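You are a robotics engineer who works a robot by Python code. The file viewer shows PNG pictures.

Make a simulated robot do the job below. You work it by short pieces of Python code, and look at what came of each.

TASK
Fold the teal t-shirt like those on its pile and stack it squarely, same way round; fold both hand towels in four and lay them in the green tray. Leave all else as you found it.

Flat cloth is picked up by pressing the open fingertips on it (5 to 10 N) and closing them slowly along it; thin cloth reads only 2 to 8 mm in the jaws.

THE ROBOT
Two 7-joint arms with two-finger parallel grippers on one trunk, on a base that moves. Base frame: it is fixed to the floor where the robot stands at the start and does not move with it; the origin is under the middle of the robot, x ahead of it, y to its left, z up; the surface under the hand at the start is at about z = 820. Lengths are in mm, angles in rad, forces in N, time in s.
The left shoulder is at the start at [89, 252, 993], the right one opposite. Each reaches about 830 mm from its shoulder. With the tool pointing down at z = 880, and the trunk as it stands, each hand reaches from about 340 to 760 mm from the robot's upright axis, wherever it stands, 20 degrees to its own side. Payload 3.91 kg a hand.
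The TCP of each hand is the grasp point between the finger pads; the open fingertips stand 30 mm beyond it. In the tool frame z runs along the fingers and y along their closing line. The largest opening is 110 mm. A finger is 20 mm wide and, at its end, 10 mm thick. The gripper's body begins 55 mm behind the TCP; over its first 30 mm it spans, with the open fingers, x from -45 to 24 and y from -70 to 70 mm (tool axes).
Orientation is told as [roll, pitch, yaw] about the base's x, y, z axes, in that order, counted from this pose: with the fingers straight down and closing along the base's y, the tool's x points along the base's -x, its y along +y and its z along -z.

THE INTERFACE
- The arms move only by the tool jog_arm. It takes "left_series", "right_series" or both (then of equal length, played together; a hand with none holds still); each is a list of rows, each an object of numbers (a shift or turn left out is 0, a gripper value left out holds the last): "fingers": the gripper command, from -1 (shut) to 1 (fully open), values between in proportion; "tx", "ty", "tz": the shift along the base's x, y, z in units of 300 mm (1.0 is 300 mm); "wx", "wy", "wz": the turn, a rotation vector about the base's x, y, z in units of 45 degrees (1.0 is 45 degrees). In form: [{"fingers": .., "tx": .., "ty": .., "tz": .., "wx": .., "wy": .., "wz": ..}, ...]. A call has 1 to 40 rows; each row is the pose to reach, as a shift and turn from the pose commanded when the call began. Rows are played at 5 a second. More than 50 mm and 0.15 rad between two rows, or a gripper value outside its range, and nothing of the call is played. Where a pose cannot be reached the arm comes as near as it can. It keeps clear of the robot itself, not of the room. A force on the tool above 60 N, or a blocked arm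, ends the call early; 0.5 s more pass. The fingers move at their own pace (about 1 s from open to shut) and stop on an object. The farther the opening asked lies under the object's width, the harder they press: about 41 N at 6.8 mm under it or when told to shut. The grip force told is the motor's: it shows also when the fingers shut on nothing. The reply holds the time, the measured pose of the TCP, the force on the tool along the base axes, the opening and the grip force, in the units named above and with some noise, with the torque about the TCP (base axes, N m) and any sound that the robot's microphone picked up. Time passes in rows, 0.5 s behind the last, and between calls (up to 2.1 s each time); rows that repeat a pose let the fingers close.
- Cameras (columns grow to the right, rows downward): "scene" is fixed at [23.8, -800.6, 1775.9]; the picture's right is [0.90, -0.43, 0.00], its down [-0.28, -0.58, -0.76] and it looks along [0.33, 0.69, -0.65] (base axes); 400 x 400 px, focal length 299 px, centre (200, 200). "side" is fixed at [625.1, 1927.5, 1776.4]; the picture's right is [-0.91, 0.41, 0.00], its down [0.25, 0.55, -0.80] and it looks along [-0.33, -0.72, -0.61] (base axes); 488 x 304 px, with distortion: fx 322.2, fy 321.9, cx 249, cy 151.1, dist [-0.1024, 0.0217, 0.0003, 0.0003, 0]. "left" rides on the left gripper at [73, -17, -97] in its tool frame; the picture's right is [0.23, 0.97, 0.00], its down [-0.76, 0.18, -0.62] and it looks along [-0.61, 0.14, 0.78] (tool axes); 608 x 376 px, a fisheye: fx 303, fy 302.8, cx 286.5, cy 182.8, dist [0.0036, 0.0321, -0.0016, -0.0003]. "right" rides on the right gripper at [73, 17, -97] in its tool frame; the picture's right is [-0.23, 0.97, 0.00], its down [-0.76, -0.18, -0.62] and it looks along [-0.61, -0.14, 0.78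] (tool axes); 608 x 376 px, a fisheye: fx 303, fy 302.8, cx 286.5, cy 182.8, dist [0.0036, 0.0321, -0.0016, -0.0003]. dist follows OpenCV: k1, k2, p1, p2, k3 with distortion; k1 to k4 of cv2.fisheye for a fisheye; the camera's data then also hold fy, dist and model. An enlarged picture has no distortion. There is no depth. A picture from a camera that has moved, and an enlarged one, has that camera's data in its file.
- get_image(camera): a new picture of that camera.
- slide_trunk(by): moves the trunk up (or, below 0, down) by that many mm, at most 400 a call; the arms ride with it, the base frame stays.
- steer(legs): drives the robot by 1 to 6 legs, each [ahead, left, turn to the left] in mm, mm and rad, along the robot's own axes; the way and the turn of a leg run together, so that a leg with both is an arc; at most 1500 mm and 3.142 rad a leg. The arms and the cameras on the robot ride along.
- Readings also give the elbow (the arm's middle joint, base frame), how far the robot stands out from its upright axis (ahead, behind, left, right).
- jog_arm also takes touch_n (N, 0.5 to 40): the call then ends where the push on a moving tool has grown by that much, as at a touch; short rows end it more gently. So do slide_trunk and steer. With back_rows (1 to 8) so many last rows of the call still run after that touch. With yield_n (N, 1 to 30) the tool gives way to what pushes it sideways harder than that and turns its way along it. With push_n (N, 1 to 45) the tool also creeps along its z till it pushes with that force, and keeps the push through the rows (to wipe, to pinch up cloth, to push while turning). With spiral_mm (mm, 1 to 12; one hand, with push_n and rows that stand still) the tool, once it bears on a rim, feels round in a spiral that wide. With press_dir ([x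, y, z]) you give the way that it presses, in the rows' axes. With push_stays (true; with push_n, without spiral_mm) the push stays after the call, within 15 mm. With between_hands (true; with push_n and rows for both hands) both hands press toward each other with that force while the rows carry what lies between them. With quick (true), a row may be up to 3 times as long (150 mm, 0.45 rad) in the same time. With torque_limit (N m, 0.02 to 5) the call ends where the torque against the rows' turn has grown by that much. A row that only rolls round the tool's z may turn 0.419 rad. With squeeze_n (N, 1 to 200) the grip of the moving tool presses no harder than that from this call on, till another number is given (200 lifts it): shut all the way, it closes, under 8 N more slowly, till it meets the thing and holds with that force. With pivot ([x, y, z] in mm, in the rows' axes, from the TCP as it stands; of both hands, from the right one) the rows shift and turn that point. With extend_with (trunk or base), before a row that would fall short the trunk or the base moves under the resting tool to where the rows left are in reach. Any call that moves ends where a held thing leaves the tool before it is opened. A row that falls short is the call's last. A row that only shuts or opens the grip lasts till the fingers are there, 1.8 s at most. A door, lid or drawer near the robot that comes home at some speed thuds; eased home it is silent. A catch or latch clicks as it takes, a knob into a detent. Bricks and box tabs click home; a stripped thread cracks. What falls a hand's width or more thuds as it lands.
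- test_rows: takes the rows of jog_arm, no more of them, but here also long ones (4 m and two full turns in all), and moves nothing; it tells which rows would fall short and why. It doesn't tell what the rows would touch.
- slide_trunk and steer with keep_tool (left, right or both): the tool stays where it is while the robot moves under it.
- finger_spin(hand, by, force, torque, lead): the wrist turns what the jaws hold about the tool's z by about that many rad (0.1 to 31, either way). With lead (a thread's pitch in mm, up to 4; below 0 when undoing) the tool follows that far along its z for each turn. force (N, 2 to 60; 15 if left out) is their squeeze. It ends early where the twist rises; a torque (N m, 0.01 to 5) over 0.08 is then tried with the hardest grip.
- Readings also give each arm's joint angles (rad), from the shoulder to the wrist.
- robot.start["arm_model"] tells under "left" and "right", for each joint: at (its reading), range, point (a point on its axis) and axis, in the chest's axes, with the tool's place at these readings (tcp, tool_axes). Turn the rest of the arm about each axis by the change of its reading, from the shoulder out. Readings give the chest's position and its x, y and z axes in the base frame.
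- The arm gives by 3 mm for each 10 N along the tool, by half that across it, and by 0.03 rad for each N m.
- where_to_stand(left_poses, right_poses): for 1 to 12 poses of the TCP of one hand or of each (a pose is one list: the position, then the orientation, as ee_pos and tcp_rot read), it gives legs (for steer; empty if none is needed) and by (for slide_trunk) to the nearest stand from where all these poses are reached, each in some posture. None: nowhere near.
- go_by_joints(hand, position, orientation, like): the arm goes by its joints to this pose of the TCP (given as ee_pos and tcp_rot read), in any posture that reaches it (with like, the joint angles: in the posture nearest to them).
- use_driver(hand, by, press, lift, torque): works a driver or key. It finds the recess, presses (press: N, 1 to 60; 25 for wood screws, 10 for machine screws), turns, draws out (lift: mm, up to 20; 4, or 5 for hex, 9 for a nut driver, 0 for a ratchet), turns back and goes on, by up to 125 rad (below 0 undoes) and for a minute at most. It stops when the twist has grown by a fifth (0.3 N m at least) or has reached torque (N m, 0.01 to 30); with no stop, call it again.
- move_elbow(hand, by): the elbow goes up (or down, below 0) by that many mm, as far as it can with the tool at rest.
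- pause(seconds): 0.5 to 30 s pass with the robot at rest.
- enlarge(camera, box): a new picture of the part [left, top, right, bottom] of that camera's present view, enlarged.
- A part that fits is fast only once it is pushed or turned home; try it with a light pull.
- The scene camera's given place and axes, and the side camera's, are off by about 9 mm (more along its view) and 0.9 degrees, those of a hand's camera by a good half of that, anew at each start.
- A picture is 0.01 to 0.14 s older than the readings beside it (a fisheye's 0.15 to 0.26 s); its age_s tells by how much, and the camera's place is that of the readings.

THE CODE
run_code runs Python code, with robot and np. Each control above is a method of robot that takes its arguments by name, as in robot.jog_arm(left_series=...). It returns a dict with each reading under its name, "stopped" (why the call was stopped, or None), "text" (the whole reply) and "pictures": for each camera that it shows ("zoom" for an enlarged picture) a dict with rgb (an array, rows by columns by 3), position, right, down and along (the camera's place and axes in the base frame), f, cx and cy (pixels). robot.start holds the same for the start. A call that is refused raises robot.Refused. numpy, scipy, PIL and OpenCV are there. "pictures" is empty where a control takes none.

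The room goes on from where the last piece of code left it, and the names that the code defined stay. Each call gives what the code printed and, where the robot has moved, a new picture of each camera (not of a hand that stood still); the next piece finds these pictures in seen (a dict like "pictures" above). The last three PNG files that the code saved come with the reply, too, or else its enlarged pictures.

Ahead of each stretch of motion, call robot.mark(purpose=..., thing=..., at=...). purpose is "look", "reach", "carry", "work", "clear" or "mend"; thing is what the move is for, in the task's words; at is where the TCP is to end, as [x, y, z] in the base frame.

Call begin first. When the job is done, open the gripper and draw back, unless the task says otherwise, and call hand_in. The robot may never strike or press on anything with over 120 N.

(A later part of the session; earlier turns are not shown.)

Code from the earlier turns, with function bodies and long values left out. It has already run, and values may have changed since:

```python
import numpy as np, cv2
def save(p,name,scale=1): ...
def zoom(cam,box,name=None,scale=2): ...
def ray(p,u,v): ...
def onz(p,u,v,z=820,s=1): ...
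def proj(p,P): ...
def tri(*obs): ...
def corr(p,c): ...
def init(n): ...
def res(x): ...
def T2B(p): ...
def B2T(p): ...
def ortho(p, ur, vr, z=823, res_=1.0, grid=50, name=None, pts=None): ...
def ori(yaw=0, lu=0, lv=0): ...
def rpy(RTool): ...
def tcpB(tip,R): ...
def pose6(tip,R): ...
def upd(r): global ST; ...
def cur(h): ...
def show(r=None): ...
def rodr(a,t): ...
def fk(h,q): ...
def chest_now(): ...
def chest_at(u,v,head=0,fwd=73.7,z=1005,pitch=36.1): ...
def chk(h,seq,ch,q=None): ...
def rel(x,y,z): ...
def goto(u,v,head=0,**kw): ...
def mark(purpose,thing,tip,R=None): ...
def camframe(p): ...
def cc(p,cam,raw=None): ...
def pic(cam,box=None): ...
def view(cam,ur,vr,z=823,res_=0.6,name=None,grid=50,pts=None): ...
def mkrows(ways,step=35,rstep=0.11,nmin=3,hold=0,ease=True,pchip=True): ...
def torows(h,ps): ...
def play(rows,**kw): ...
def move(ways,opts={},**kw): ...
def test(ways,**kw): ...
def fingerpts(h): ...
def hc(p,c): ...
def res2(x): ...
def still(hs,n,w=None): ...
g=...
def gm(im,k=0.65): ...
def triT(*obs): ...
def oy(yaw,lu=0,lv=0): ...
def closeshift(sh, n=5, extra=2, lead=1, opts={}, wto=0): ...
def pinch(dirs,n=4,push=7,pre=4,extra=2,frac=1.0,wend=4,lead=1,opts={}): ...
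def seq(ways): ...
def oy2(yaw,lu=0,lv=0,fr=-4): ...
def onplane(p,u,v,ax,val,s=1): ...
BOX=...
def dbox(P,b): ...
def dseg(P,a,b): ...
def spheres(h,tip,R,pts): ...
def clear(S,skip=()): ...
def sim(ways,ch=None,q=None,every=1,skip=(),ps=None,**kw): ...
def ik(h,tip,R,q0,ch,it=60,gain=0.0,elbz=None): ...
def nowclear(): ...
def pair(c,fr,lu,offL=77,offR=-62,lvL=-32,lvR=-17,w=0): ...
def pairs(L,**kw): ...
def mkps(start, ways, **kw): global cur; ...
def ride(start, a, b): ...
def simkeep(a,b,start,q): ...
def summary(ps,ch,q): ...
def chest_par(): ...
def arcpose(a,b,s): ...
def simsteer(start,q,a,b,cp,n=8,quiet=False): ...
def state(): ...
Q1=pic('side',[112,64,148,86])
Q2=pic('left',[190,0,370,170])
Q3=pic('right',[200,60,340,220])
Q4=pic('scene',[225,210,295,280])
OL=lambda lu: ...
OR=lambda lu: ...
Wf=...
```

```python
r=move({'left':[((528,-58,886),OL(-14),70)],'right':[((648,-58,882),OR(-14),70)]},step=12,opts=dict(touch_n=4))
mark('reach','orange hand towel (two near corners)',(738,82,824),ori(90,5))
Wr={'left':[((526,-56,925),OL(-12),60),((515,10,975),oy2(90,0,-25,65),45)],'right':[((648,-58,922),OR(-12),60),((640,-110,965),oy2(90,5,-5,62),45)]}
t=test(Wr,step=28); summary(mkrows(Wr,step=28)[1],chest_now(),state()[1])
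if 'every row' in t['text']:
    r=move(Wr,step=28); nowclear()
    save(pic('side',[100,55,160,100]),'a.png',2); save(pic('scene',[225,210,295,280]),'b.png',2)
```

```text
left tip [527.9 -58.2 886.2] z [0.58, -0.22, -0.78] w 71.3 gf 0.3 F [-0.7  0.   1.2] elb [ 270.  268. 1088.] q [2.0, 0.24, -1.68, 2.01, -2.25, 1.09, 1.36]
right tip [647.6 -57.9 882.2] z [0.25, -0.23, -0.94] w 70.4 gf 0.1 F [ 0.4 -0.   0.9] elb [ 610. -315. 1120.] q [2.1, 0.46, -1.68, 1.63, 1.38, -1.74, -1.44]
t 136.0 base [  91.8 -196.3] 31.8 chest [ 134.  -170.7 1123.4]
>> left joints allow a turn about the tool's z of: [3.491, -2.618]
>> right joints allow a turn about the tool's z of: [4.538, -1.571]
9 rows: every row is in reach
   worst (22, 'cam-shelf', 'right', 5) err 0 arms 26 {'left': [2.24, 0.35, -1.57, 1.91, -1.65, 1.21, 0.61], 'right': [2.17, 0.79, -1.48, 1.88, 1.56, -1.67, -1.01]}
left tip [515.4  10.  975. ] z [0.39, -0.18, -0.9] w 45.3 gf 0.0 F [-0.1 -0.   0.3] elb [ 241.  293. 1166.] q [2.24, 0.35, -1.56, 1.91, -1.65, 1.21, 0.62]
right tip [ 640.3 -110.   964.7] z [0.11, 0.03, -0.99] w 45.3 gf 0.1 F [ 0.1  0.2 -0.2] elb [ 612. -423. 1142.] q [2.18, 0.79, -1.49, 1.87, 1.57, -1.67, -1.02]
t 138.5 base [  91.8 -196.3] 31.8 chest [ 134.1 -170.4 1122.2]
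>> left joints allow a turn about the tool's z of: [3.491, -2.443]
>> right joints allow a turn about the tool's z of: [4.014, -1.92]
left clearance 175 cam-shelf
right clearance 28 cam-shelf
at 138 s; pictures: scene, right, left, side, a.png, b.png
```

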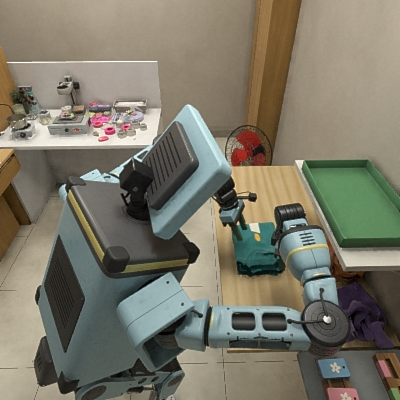

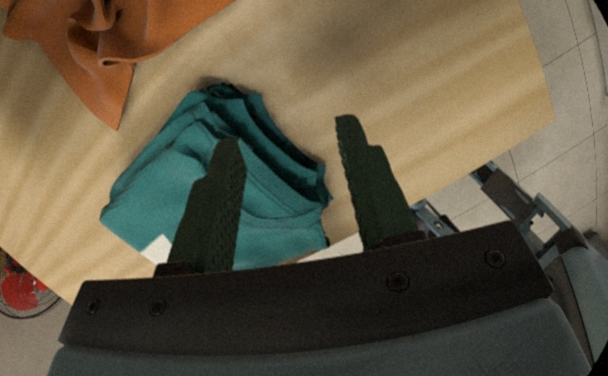

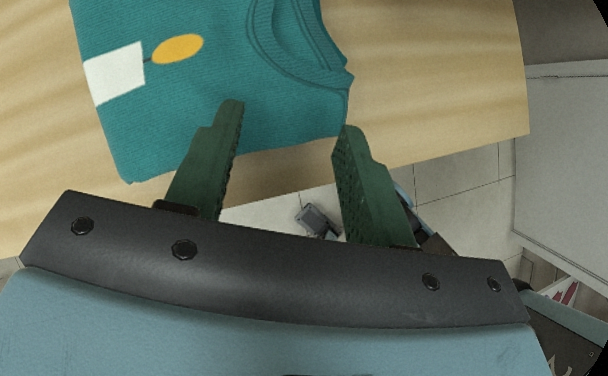

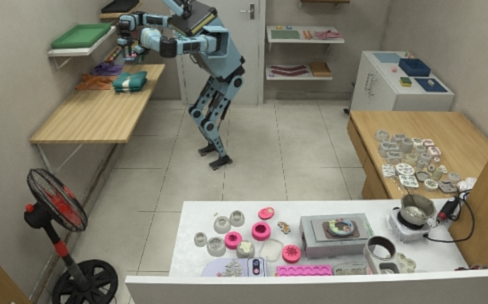

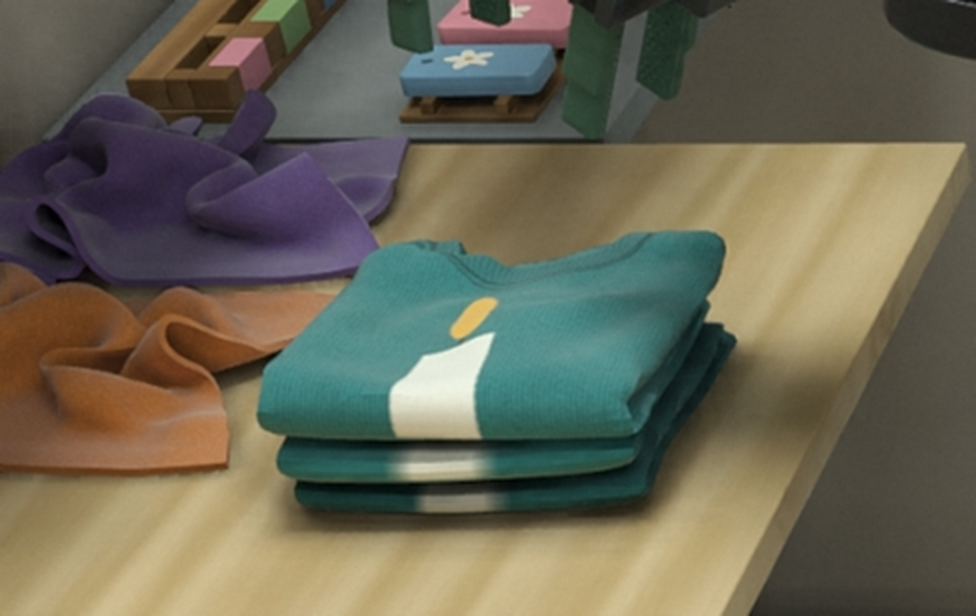

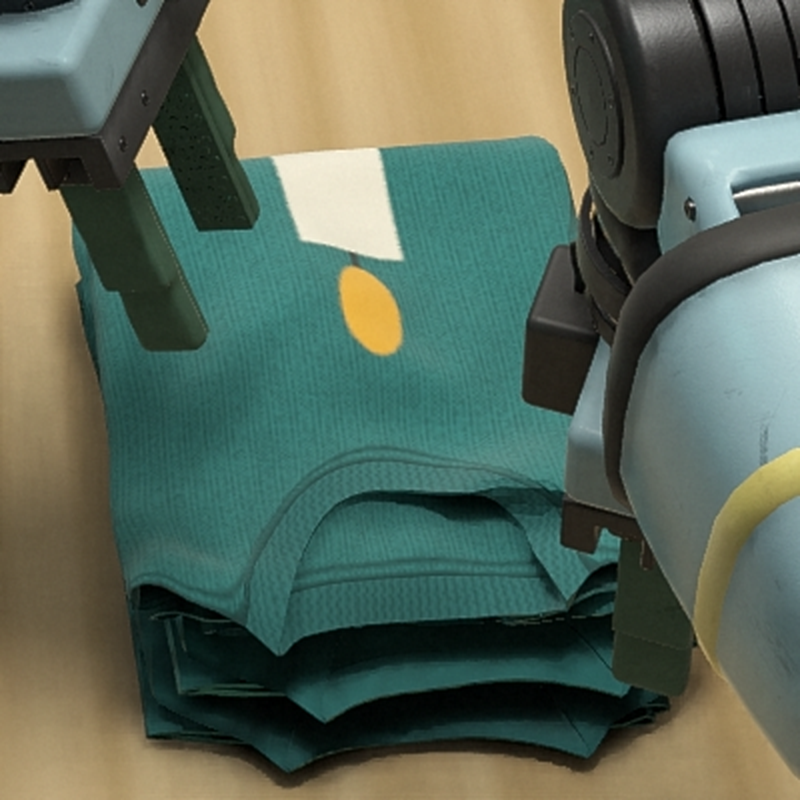

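```python
T1=pic('side',[72,66,116,94]); save(g(T1,0.8),'a.png',2)
T2=pic('right',[0,0,240,140]); save(g(T2,0.8),'b.png',1.5)
Bn,cp=chest_par(); s0,q0=state(); B3=(135,0,0); s2=simsteer(s0,q0,Bn,B3,cp,quiet=True); print([s2[h][0].round() for h in s2])
RLo=ori(90,6,-5); RRo=ori(90,6,5)
Wo={'left':[((660,55,950),ori(100,15,-8),40),((728,76,900),ori(90,12,-5),36),((736,78,850),RLo,36)],'right':[((680,-140,935),ori(100,15,3),40),((730,-92,890),ori(90,12,5),36),((738,-88,850),RRo,36)]}
ps=mkps(s2,Wo,step=28); q=sim(None,ch=chest_at(*B3,**cp),q=q0,ps=ps,every=2,skip=('table',))
```

```text
steer worst (28, 'cam-shelf', 'right', np.float64(0.125))
[array([604., -49., 975.]), array([ 646., -217.,  965.])]
 | l [605 -41 975] err 0/0 elb [ 519  341 1168] clr 83 cam-shelf | r [ 647 -212  964] err 0/0 elb [ 457 -466 1141] clr 37 body-shelf | arms 83 cam/body
 | l [623   8 969] err 0/0 elb [ 511  363 1176] clr 75 body-shelf | r [ 656 -182  956] err 0/0 elb [ 466 -456 1136] clr 38 body-shelf | arms 87 cam/body
 | l [650  47 955] err 0/0 elb [ 506  377 1174] clr 51 body-shelf | r [ 673 -150  941] err 0/0 elb [ 481 -436 1127] clr 35 body-shelf | arms 84 cam/body
 | l [689  66 935] err 0/0 elb [ 510  372 1163] clr 29 body-shelf | r [ 700 -117  921] err 0/0 elb [ 500 -403 1115] clr 34 fore-shelf | arms 68 cam/body
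 | l [728  76 901] err 0/0 elb [ 518  355 1143] clr -3 fore-shelf | r [730 -92 891] err 0/0 elb [ 515 -369 1098] clr -3 fore-shelf | arms 51 cam/body
 | l [736  78 857] err 0/0 elb [ 524  340 1118] clr -5 fore-shelf | r [738 -88 856] err 0/0 elb [ 520 -350 1081] clr -4 fore-shelf | arms 47 cam/body
 | l [736  78 850] err 0/0 elb [ 525  338 1113] clr 0 fore-shelf | r [738 -88 850] err 0/0 elb [ 521 -347 1078] clr -0 fore-shelf | arms 47 cam/body
at 138 s; pictures: a.png, b.png
```

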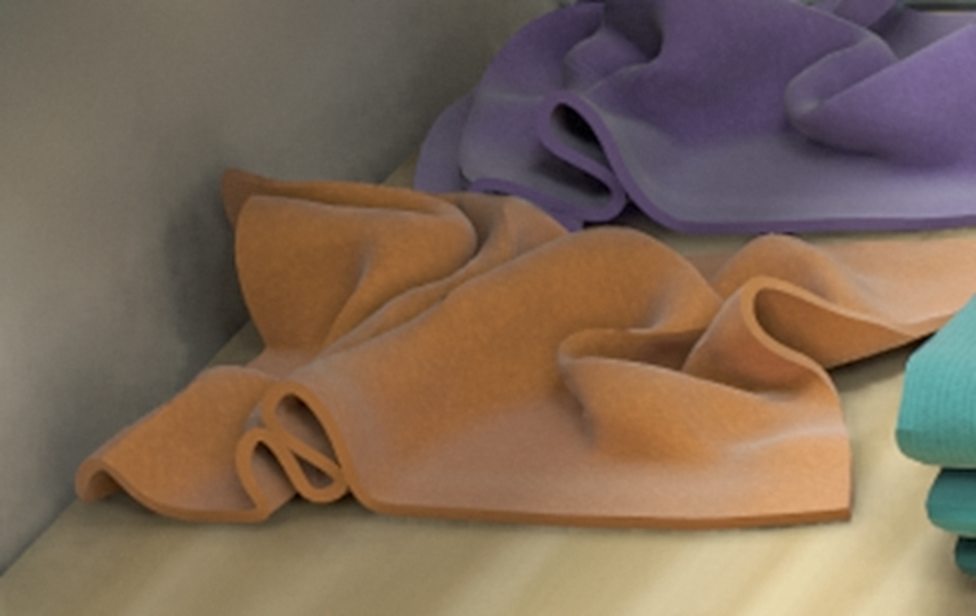

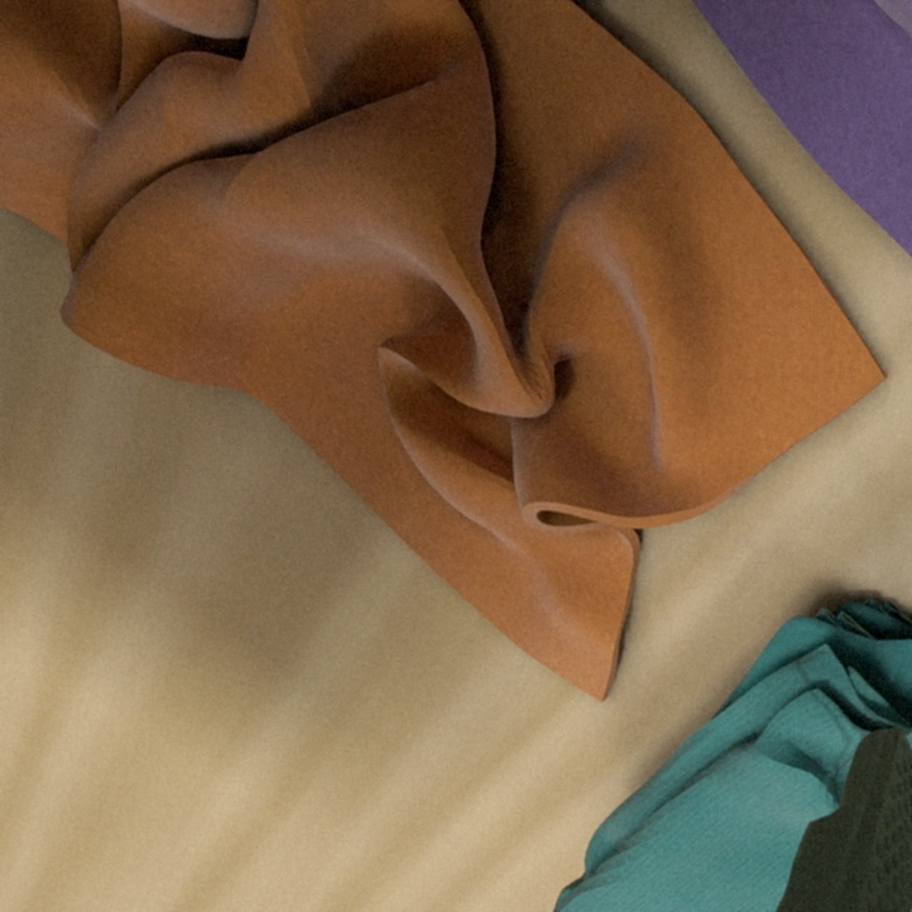

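```python
r=goto(135,0,0); show(r)
BOX['pile']=((495,-70,819),(686,160,890))
RLo=oy2(90,6,-5,14); RRo=oy2(90,6,5,-6)
Wo={'left':[((665,50,960),oy2(95,20,-8,14),40),((724,74,912),oy2(90,24,-5,14),36),((736,79,856),oy2(90,14,-5,14),36)],
    'right':[((685,-140,940),oy2(100,20,3,-6),40),((728,-92,900),oy2(90,22,5,-6),36),((738,-88,856),oy2(90,14,5,-6),36)]}
sim(Wo,step=28,every=2,skip=('table',)); t=test(Wo,step=28)
```

```text
leg [96.57, 179.2, -0.56]
left tip [603.  -47.6 974.7] z [0.24, -0.36, -0.9] w 45.3 gf 0.0 F [-0.3  0.3  0.4] elb [ 518.  338. 1166.] q [2.24, 0.35, -1.56, 1.91, -1.65, 1.21, 0.62]
right tip [ 647.  -214.8  965.2] z [0.11, -0.03, -0.99] w 45.3 gf 0.1 F [-0.2 -0.4 -0.5] elb [ 459. -467. 1142.] q [2.18, 0.78, -1.49, 1.87, 1.57, -1.67, -1.02]
t 140.8 base [130.8  -1. ] 0.4 chest [ 183.8   -2.1 1122.2]
 | l [605 -41 975] err 0/0 elb [ 517  339 1169] clr 84 cam-shelf | r [ 648 -211  965] err 0/0 elb [ 460 -466 1142] clr 36 body-shelf | arms 82 cam/body
 | l [622   0 972] err 0/0 elb [ 511  349 1183] clr 77 cam-shelf | r [ 657 -187  960] err 0/0 elb [ 466 -458 1138] clr 39 body-shelf | arms 81 cam/body
 | l [649  36 965] err 0/0 elb [ 507  356 1189] clr 61 body-shelf | r [ 674 -156  948] err 0/0 elb [ 480 -439 1131] clr 37 body-shelf | arms 74 cam/body
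 | l [685  60 950] err 0/0 elb [ 508  356 1184] clr 37 body-shelf | r [ 699 -122  930] err 0/0 elb [ 498 -410 1119] clr 35 body-shelf | arms 58 cam/body
 | l [725  74 910] err 0/0 elb [ 515  350 1163] clr 45 fore-shelf | r [729 -92 899] err 0/0 elb [ 512 -379 1099] clr 35 fore-shelf | arms 38 cam/body
 | l [736  79 864] err 0/0 elb [ 520  343 1133] clr 20 fore-shelf | r [738 -88 862] err 0/0 elb [ 517 -364 1082] clr 17 fore-shelf | arms 45 cam/body
 | l [736  79 856] err 0/0 elb [ 521  342 1128] clr 18 fore-shelf | r [738 -88 856] err 0/0 elb [ 518 -361 1079] clr 16 fore-shelf | arms 46 cam/body
12 rows: every row is in reach
at 141 s; pictures: scene, right, left, side
```

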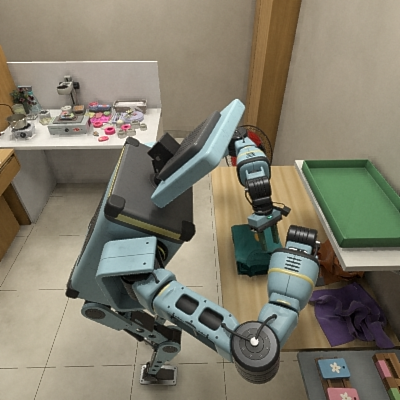

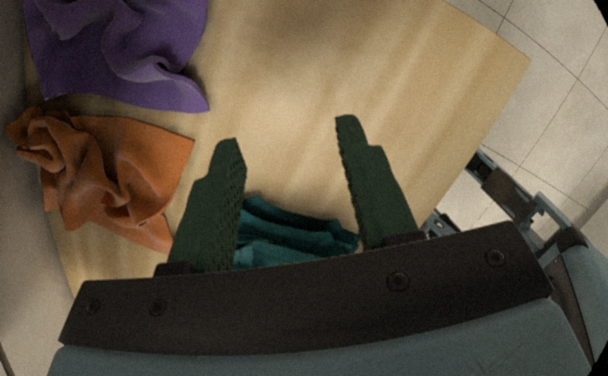

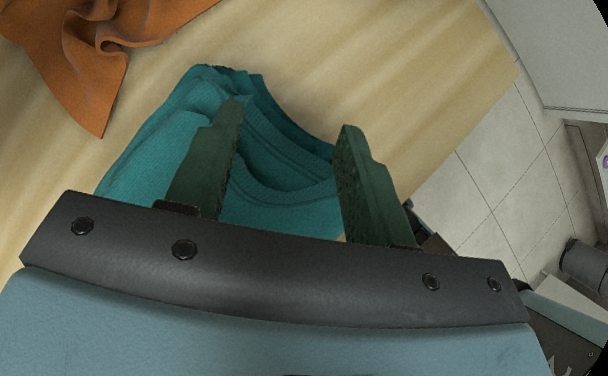

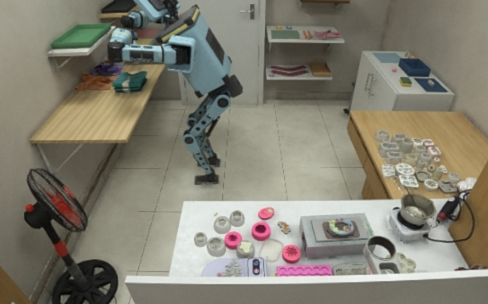

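```python
r=move(Wo,step=28); nowclear()
a=view('left',(690,810),(20,140),z=823,res_=0.25,grid=10); b=view('right',(690,810),(-150,-30),z=823,res_=0.25,grid=10); save(gm(np.hstack([a,b]),0.8),'a.png')
```

```text
left tip [736.4  79.2 856.1] z [0.26, -0.03, -0.97] w 36.3 gf 0.2 F [ 0.1 -0.2  0.1] elb [ 521.  343. 1125.] q [2.13, 0.36, -1.78, 1.5, -1.74, 1.25, -0.14]
right tip [738.6 -87.2 855.8] z [0.25, 0.06, -0.97] w 36.3 gf 0.1 F [ 0.5 -0.2 -0.2] elb [ 517. -359. 1075.] q [1.95, 0.42, -1.52, 1.52, 1.26, -1.4, -0.33]
t 143.7 base [130.9  -0.6] 0.4 chest [ 184.    -1.4 1122. ]
>> left joints allow a turn about the tool's z of: [2.793, -3.142]
>> right joints allow a turn about the tool's z of: [4.014, -2.618]
left clearance 18 fore-shelf
right clearance 16 fore-shelf
at 144 s; pictures: scene, right, left, side, a.png
```

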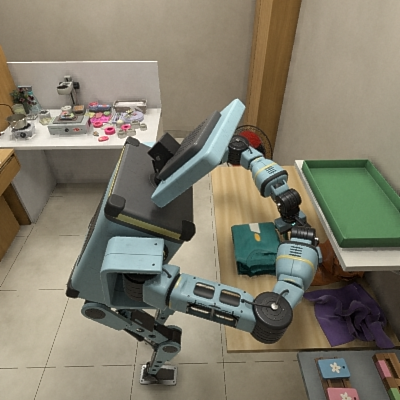

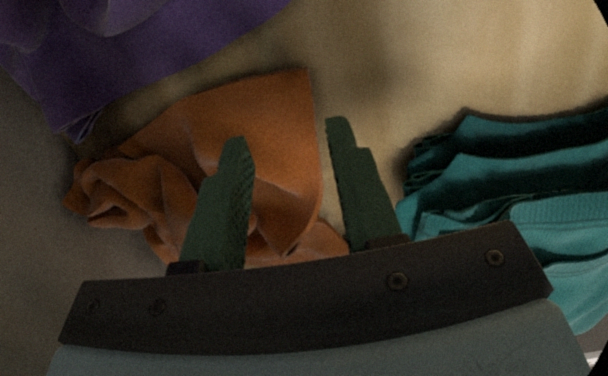

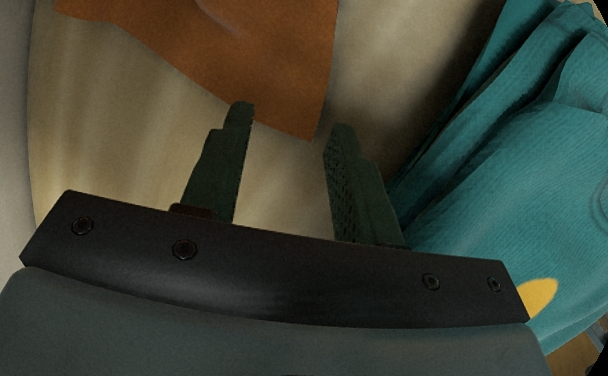

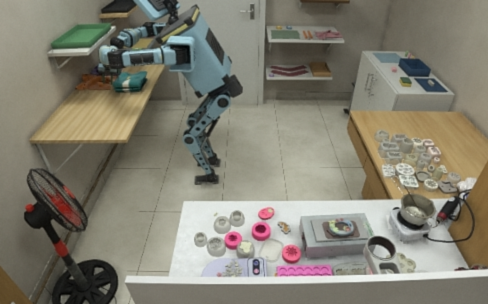

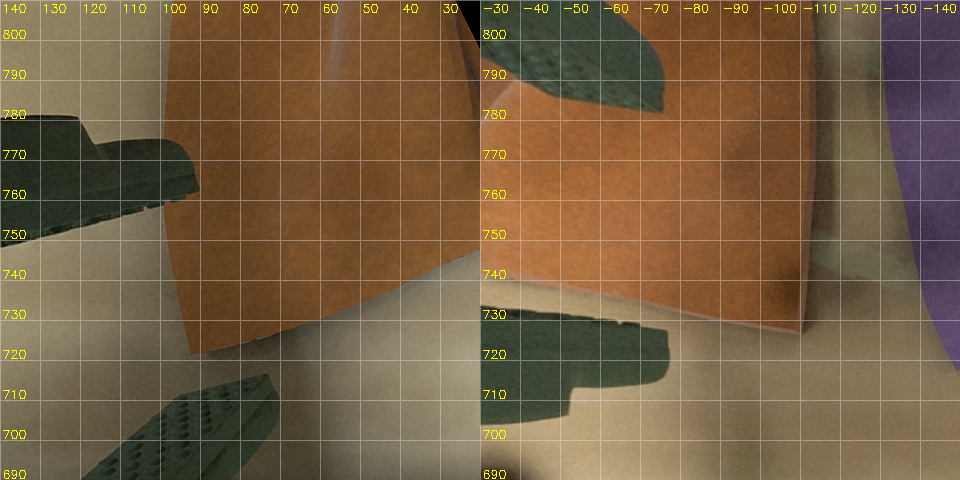

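```python
RLo=oy2(90,6,-4,17); RRo=oy2(90,6,4,-9)
r=move({'left':[((740.5,80,828),RLo,36)],'right':[((743.5,-96,828),RRo,36)]},step=14)
mark('work','orange hand towel (pinch two corners)',(754,84,824),RLo)
r=pinch({'left':(0.956,0.292,0),'right':(0.988,-0.156,0)},pre=4,n=5,push=8,frac=0.9,extra=0)
save(g(pic('left',[190,40,390,220]),0.6),'a.png',1.2); save(g(pic('right',[190,40,390,220]),0.7),'b.png',1.2)
```

```text
left tip [739.9  79.9 828.3] z [0.12, -0.04, -0.99] w 36.3 gf 0.1 F [ 0.2 -0.1  0.2] elb [ 526.  326. 1104.] q [2.06, 0.31, -1.76, 1.32, -1.61, 1.28, -0.25]
right tip [742.9 -96.3 828.3] z [0.11, 0.06, -0.99] w 36.3 gf 0.0 F [ 0.5 -0.9 -0.2] elb [ 521. -345. 1066.] q [1.92, 0.38, -1.53, 1.34, 1.38, -1.41, -0.44]
t 145.0 base [130.9  -0.6] 0.4 chest [ 183.9   -1.3 1122.5]
>> left joints allow a turn about the tool's z of: [2.618, -3.142]
>> right joints allow a turn about the tool's z of: [3.491, -2.443]
left tip [753.9  84.4 820.5] z [0.13, -0.03, -0.99] w 6.5 gf 6.5 F [-0.4  0.4  8. ] elb [ 527.  318. 1098.] q [2.04, 0.29, -1.76, 1.24, -1.62, 1.27, -0.3]
right tip [757.  -97.9 817.3] z [0.12, 0.06, -0.99] w 4.0 gf 41.1 F [-0.9  1.   8.3] elb [ 522. -335. 1059.] q [1.9, 0.35, -1.53, 1.25, 1.37, -1.39, -0.49]
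t 151.7 base [130.9  -0.6] 0.4 chest [ 182.6   -0.9 1122.5]
>> left joints allow a turn about the tool's z of: [2.618, -3.316]
>> right joints allow a turn about the tool's z of: [3.491, -2.443]
at 152 s; pictures: scene, right, left, side, a.png, b.png
```

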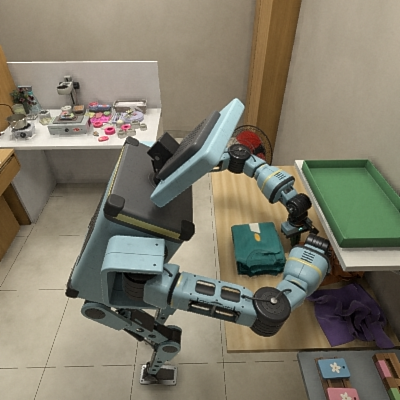

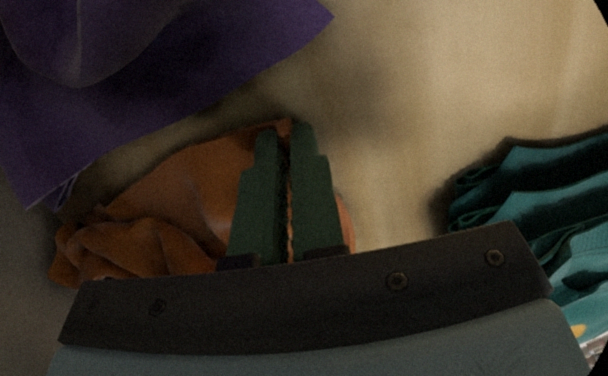

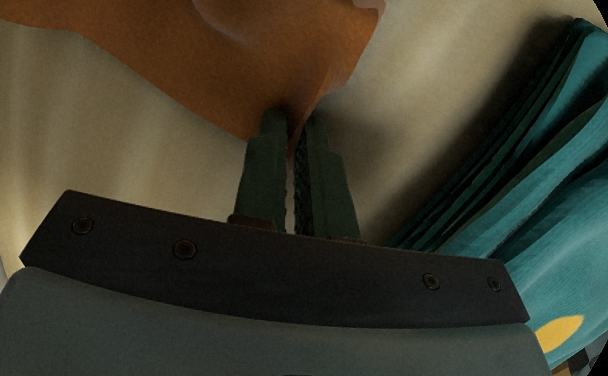

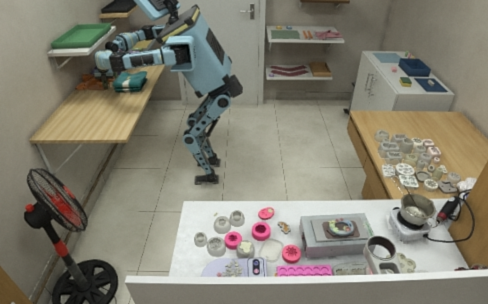

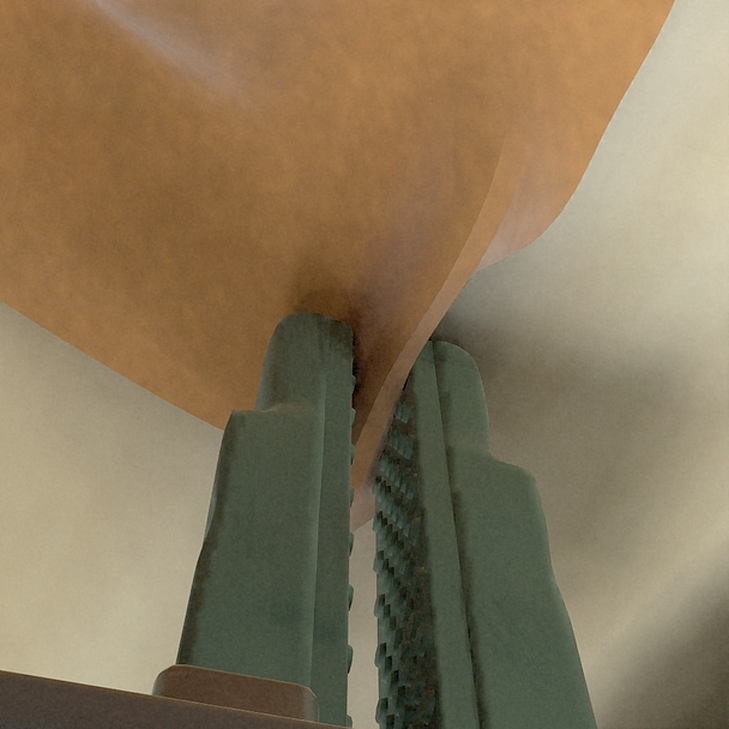

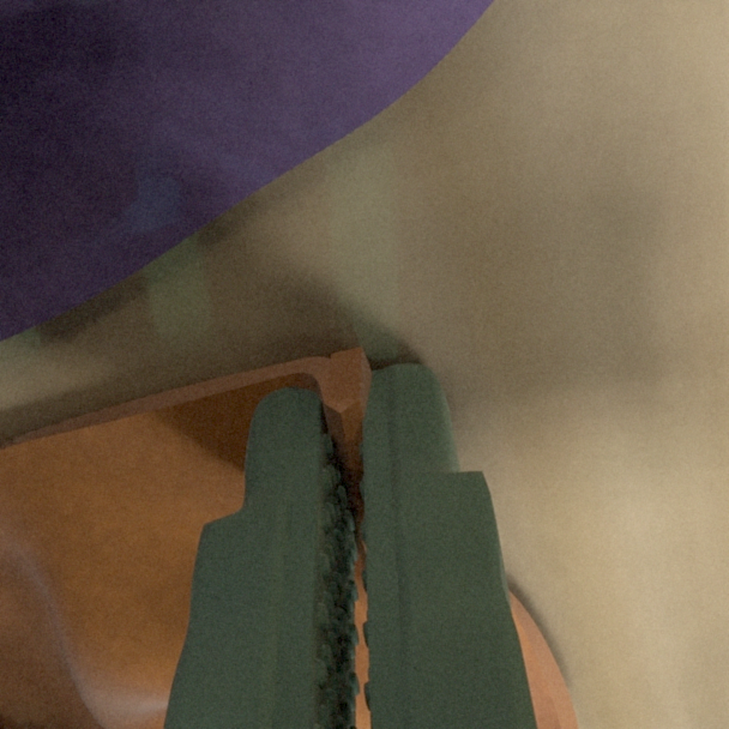

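```python
print(state() if callable(state) else None)
for h in ['left','right']: print(h,cur(h))
import inspect
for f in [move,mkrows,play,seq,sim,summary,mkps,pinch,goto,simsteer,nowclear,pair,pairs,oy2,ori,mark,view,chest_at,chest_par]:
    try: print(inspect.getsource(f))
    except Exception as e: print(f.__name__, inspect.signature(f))
```

```text
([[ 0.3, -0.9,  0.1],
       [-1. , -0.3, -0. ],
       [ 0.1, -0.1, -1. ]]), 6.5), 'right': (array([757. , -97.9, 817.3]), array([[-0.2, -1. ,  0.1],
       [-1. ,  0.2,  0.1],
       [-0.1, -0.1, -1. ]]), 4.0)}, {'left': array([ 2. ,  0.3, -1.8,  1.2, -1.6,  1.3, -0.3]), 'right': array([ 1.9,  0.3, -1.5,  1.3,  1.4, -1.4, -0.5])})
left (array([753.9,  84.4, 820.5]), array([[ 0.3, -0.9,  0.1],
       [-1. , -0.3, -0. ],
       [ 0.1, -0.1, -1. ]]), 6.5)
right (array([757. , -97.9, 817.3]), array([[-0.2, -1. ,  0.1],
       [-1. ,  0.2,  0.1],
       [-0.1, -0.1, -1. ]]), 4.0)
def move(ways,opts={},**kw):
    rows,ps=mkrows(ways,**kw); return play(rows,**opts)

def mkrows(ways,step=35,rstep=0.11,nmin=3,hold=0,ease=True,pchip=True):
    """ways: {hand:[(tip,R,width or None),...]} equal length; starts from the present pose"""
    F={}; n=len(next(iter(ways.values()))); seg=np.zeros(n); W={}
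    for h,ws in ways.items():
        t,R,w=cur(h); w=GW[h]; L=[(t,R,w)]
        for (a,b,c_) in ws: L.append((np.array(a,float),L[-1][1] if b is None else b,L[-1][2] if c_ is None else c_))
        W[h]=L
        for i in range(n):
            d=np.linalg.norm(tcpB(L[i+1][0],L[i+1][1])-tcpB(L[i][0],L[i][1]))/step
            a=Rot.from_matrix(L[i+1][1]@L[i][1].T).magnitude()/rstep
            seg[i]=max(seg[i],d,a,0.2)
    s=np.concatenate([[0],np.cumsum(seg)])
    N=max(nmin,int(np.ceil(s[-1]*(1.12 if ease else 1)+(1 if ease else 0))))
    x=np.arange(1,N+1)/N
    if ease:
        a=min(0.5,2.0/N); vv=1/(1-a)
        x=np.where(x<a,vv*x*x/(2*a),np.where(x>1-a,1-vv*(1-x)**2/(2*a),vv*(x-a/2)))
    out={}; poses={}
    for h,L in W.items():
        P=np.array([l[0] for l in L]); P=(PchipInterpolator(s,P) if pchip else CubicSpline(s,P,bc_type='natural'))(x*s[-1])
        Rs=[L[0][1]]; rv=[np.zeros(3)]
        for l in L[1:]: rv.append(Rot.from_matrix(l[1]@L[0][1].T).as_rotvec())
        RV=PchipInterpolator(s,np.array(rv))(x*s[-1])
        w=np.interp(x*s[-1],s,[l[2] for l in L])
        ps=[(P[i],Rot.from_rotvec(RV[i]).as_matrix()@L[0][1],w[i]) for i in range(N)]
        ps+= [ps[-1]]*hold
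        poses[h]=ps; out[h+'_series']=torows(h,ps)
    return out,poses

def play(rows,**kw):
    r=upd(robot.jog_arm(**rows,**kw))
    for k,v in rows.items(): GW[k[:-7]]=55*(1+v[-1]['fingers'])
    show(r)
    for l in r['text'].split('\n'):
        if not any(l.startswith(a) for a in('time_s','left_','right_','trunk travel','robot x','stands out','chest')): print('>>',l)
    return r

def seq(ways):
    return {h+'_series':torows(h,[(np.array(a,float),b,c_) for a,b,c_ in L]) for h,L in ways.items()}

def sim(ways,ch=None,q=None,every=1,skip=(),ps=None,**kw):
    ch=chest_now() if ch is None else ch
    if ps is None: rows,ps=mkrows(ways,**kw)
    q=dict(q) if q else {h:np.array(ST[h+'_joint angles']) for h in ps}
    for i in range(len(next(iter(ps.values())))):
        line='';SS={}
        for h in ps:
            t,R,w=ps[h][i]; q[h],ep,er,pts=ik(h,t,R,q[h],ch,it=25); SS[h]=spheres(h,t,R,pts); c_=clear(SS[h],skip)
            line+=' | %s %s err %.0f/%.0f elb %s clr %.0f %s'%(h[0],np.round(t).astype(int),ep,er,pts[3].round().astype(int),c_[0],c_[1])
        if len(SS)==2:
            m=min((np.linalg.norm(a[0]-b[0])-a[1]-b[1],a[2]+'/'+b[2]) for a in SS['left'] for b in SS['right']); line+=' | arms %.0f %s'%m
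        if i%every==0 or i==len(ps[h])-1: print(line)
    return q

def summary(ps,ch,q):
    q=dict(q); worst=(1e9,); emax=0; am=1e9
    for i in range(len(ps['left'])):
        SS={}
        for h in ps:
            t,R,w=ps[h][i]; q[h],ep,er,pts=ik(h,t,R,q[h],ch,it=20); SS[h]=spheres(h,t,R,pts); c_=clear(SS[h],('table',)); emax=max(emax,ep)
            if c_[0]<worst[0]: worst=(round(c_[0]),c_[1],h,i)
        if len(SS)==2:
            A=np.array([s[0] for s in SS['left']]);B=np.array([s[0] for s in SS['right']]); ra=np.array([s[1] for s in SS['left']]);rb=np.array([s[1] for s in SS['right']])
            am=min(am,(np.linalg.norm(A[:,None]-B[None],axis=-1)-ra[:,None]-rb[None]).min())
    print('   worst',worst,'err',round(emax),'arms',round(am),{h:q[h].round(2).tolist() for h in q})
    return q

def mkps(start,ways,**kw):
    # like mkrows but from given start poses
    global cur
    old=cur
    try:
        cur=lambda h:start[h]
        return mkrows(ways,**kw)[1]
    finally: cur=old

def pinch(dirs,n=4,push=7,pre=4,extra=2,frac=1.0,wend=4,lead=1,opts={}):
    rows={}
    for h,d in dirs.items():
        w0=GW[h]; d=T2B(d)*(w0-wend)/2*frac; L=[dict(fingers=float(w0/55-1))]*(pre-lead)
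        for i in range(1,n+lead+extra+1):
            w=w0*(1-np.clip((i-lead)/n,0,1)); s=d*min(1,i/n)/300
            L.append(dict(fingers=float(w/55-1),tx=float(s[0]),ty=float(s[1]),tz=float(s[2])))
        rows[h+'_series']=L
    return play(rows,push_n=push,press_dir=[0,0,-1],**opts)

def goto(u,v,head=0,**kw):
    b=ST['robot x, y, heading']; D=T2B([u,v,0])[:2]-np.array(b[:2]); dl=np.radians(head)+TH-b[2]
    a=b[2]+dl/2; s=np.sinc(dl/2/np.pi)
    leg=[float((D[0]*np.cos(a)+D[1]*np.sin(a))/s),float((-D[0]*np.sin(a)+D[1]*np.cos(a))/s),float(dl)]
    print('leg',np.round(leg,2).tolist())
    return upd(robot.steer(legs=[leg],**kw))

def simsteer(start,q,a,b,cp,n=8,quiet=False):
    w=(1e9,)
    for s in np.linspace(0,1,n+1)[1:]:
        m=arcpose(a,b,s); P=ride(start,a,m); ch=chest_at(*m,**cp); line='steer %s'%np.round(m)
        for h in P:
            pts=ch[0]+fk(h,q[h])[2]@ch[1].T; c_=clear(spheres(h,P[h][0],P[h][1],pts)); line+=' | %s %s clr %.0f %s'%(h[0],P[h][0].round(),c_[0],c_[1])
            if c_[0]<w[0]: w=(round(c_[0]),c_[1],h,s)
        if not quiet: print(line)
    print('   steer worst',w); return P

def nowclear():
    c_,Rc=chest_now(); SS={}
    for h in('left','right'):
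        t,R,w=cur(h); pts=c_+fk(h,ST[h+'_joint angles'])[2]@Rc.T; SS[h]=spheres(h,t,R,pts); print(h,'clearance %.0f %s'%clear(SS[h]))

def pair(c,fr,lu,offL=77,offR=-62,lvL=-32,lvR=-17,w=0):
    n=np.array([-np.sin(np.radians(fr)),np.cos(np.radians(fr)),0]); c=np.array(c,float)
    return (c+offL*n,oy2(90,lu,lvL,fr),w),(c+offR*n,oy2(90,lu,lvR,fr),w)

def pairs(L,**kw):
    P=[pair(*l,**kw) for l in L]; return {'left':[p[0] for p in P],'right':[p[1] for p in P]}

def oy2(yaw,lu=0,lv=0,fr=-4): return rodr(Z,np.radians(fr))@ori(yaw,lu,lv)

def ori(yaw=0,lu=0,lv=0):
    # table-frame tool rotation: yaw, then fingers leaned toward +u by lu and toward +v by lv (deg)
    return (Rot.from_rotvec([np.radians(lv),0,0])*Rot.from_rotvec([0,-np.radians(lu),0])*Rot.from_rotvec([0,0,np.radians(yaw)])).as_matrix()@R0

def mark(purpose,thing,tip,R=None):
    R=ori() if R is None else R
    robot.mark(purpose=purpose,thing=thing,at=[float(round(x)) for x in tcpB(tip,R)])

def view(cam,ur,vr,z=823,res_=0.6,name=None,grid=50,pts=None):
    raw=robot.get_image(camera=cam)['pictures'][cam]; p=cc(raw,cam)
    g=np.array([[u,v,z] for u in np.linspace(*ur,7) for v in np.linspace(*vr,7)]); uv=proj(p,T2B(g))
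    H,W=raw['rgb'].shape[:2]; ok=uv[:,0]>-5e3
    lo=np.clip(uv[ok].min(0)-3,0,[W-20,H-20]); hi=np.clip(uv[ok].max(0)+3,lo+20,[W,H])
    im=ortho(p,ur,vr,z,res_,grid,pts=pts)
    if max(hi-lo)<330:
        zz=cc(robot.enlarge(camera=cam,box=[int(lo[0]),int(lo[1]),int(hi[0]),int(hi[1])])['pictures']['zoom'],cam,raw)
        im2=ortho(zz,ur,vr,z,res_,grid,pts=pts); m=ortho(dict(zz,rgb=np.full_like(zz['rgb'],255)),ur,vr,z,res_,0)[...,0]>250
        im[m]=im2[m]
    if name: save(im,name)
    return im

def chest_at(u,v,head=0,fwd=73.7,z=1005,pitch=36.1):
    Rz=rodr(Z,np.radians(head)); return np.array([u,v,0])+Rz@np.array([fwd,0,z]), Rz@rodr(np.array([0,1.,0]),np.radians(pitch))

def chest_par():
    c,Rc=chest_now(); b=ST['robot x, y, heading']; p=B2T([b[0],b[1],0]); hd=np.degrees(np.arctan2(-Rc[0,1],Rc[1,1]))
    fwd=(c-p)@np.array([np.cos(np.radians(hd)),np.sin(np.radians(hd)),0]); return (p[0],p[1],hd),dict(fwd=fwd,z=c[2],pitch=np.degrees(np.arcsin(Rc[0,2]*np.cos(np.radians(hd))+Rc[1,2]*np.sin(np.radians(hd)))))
at 152 s; pictures: none, as the robot has not moved
```

```python
print(BOX)
a=pic('scene'); save(a,'a.png',2)
b=pic('side'); save(b,'b.png',2)
c=pic('scene',[280,225,400,355]); save(c,'c.png',1)
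print(chest_par())
```

```text
{'shelf': ((731, -257, 1117), (985, 242, 1139)), 'tray': ((737, -196, 1139), (975, 181, 1179)), 'wall': ((981, -2000, 0), (1100, 2000, 3000)), 'table': ((435, -325, 795), (985, 672, 819)), 'pile': ((495, -70, 819), (686, 160, 890))}
((np.float64(130.91786525114858), np.float64(-0.6265445571589707), np.float64(0.381167866148983)), {'fwd': np.float64(51.70773758274034), 'z': np.float64(1122.5), 'pitch': np.float64(28.71570380352966)})
at 152 s; pictures: a.png, b.png, c.png
```

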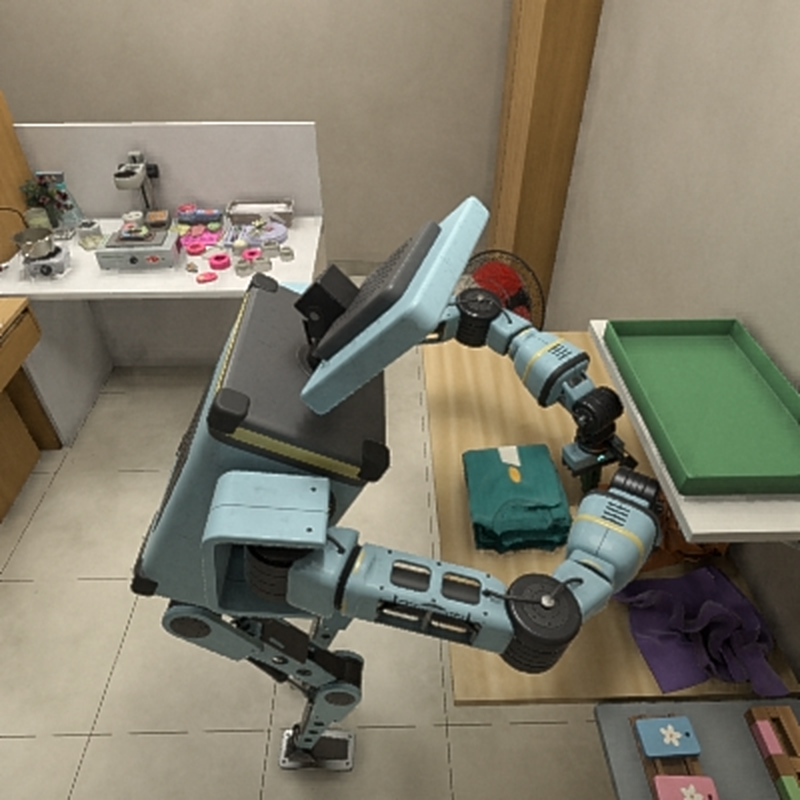

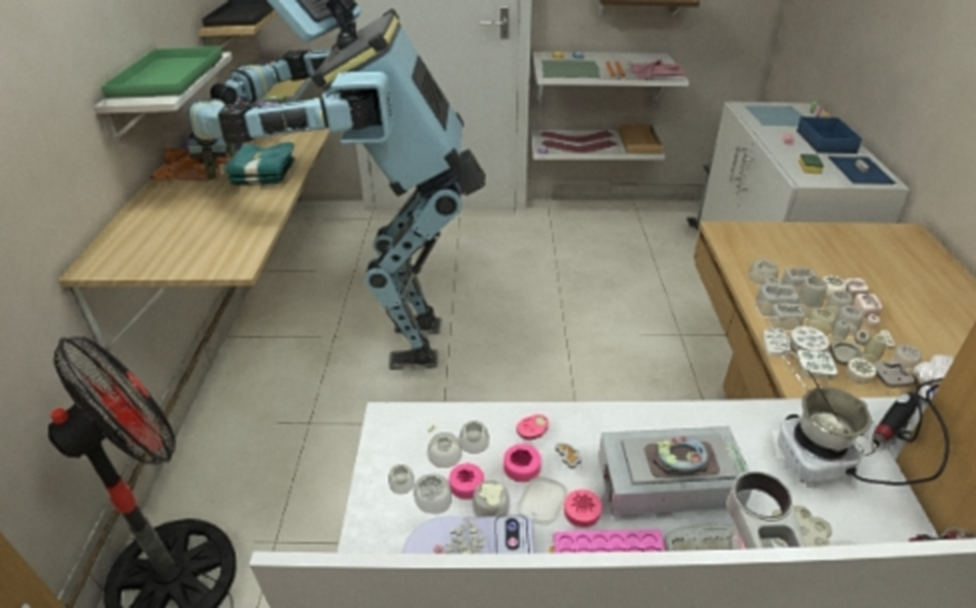

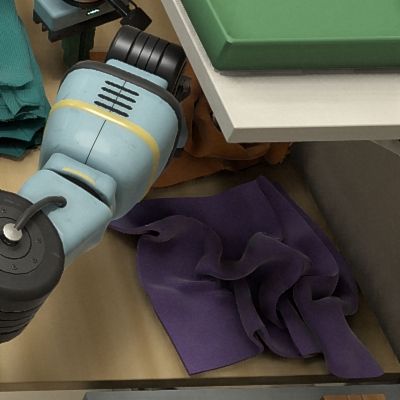

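```python
def two(u,z,vl,vr,lu,frL=0,frR=0,lvL=0,lvR=0,w=0,du=0,dz=0):
    return (np.array([u+du,vl,z+dz]),oy2(90,lu,lvL,frL),w),(np.array([u-du,vr,z-dz]),oy2(90,lu,lvR,frR),w)
def W2(L): return {'left':[p[0] for p in L],'right':[p[1] for p in L]}
L1=[two(745,860,88,-101,17,14,-7,-4,4),two(728,915,98,-110,28,9,-4,-4,3),two(702,985,110,-122,40,3,-1,-4,2)]
q=sim(W2(L1),step=25,skip=('table',))
st={h:W2(L1)[h][-1] for h in ('left','right')}
L2=[two(695,1080,118,-130,52,0,0,-4,2),two(695,1180,120,-132,60,0,0,-4,2),two(700,1300,120,-132,62,0,0,-4,2)]
ps=mkps(st,W2(L2),step=35)
q2=sim(None,ps=ps,q=q)
print(q,q2)
rows,_=mkrows(W2(L1+L2),step=35); print(robot.test_rows(**rows)['text'])
```

```text
| l [753  85 826] err 0/0 elb [ 525  323 1103] clr 7 body-pile | r [755 -98 823] err 0/0 elb [ 520 -341 1063] clr 10 body-pile | arms 63 cam/body
 | l [749  86 842] err 0/0 elb [ 522  334 1116] clr 16 fore-shelf | r [750 -99 841] err 0/0 elb [ 517 -356 1072] clr 16 fore-shelf | arms 61 cam/body
 | l [744  89 865] err 0/0 elb [ 518  347 1133] clr 20 fore-shelf | r [ 743 -102  865] err 0/0 elb [ 513 -371 1084] clr 20 fore-shelf | arms 61 cam/body
 | l [737  93 889] err 0/0 elb [ 512  360 1149] clr 34 fore-shelf | r [ 736 -105  889] err 0/0 elb [ 509 -384 1096] clr 34 fore-shelf | arms 65 cam/body
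 | l [729  98 913] err 0/0 elb [ 505  374 1164] clr 46 body-shelf | r [ 729 -110  913] err 0/0 elb [ 504 -396 1107] clr 44 body-shelf | arms 72 cam/body
 | l [720 102 937] err 0/0 elb [ 498  386 1177] clr 35 body-shelf | r [ 720 -114  937] err 0/0 elb [ 498 -407 1118] clr 34 body-shelf | arms 79 cam/body
 | l [711 106 961] err 0/0 elb [ 489  397 1189] clr 37 body-shelf | r [ 711 -118  961] err 0/0 elb [ 493 -416 1128] clr 35 body-shelf | arms 88 cam/body
 | l [704 109 979] err 0/0 elb [ 482  406 1197] clr 38 body-shelf | r [ 704 -121  979] err 0/0 elb [ 489 -423 1136] clr 37 body-shelf | arms 95 cam/body
 | l [702 110 985] err 0/0 elb [ 480  409 1200] clr 40 body-shelf | r [ 702 -122  985] err 0/0 elb [ 487 -425 1138] clr 39 body-shelf | arms 97 cam/body
 | l [701 111 994] err 0/0 elb [ 478  411 1203] clr 41 body-shelf | r [ 701 -123  994] err 0/0 elb [ 486 -427 1142] clr 40 body-shelf | arms 99 cam/body
 | l [ 698  114 1020] err 0/0 elb [ 470  418 1214] clr 49 body-shelf | r [ 698 -126 1020] err 0/0 elb [ 481 -431 1152] clr 49 body-shelf | arms 106 cam/body
 | l [ 696  117 1056] err 0/0 elb [ 460  425 1227] clr 62 body-shelf | r [ 696 -129 1056] err 0/0 elb [ 476 -436 1166] clr 63 body-shelf | arms 113 cam/body
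 | l [ 695  118 1091] err 0/0 elb [ 451  428 1241] clr 74 body-tray | r [ 695 -130 1091] err 0/0 elb [ 472 -437 1181] clr 74 body-tray | arms 116 cam/body
 | l [ 695  119 1127] err 0/0 elb [ 444  429 1254] clr 88 body-tray | r [ 695 -131 1127] err 0/0 elb [ 468 -437 1195] clr 89 body-tray | arms 118 cam/body
 | l [ 695  120 1162] err 0/0 elb [ 436  428 1267] clr 108 body-tray | r [ 695 -132 1162] err 0/0 elb [ 465 -435 1210] clr 109 body-tray | arms 118 cam/body
 | l [ 695  120 1197] err 0/0 elb [ 429  426 1280] clr 126 body-tray | r [ 695 -132 1197] err 0/0 elb [ 461 -431 1225] clr 126 body-tray | arms 118 cam/body
 | l [ 696  120 1232] err 0/0 elb [ 423  422 1292] clr 143 body-tray | r [ 696 -132 1232] err 0/0 elb [ 458 -425 1241] clr 143 body-tray | arms 118 cam/body
 | l [ 698  120 1266] err 0/0 elb [ 418  416 1304] clr 156 body-tray | r [ 698 -132 1266] err 0/0 elb [ 455 -418 1256] clr 157 body-tray | arms 118 cam/body
 | l [ 699  120 1292] err 0/0 elb [ 414  410 1312] clr 169 body-tray | r [ 699 -132 1292] err 0/0 elb [ 452 -411 1267] clr 170 body-tray | arms 118 cam/body
 | l [ 700  120 1300] err 0/0 elb [ 413  408 1315] clr 174 body-tray | r [ 700 -132 1300] err 0/0 elb [ 451 -409 1271] clr 175 body-tray | arms 118 cam/body
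{'left': array([ 2.4,  0.6, -1.8,  2. , -2.1,  1.3,  0.1]), 'right': array([ 2.2,  0.6, -1.5,  2.1,  1. , -1.5, -0.1])} {'left': array([ 2.8,  0.6, -1.6,  1.8, -1.9,  1.4, -0.3]), 'right': array([ 2.6,  0.6, -1.3,  1.8,  1.1, -1.6, -0.4])}
every row is in reach
at 152 s; pictures: scene, side
```

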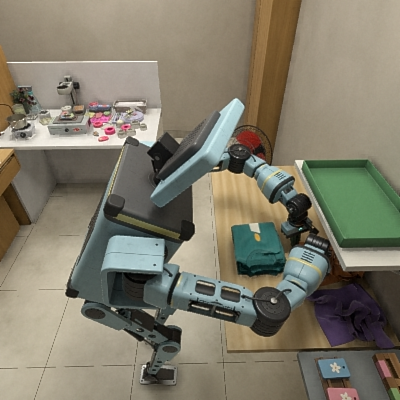

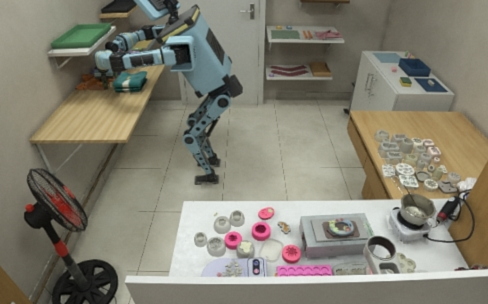

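```python
mark('carry','orange hand towel',L1[-1][0][0],L1[-1][0][1])
r=move(W2(L1),step=25)
nowclear()
save(g(pic('left')),'a.png',1.5); save(g(pic('right')),'b.png',1.5); save(g(pic('side',[55,35,165,115])),'c.png',1.5)
```

```text
left tip [702.6 110.  981.1] z [0.64, -0.02, -0.77] w 5.9 gf 5.5 F [-0.1  0.4 -0.1] elb [ 482.  409. 1195.] q [2.38, 0.58, -1.8, 2.03, -2.07, 1.31, 0.06]
right tip [ 702.3 -122.4  980.5] z [0.64, 0.01, -0.77] w 4.0 gf 40.8 F [ 1.5 -0.4 -0.1] elb [ 490. -424. 1133.] q [2.14, 0.63, -1.53, 2.06, 0.97, -1.51, -0.1]
t 153.9 base [130.9  -0.6] 0.4 chest [ 184.4   -1.2 1121.8]
>> left joints allow a turn about the tool's z of: [3.316, -3.665]
>> right joints allow a turn about the tool's z of: [3.665, -3.316]
left clearance 39 body-shelf
right clearance 39 body-shelf
at 154 s; pictures: scene, right, left, side, a.png, b.png, c.png
```

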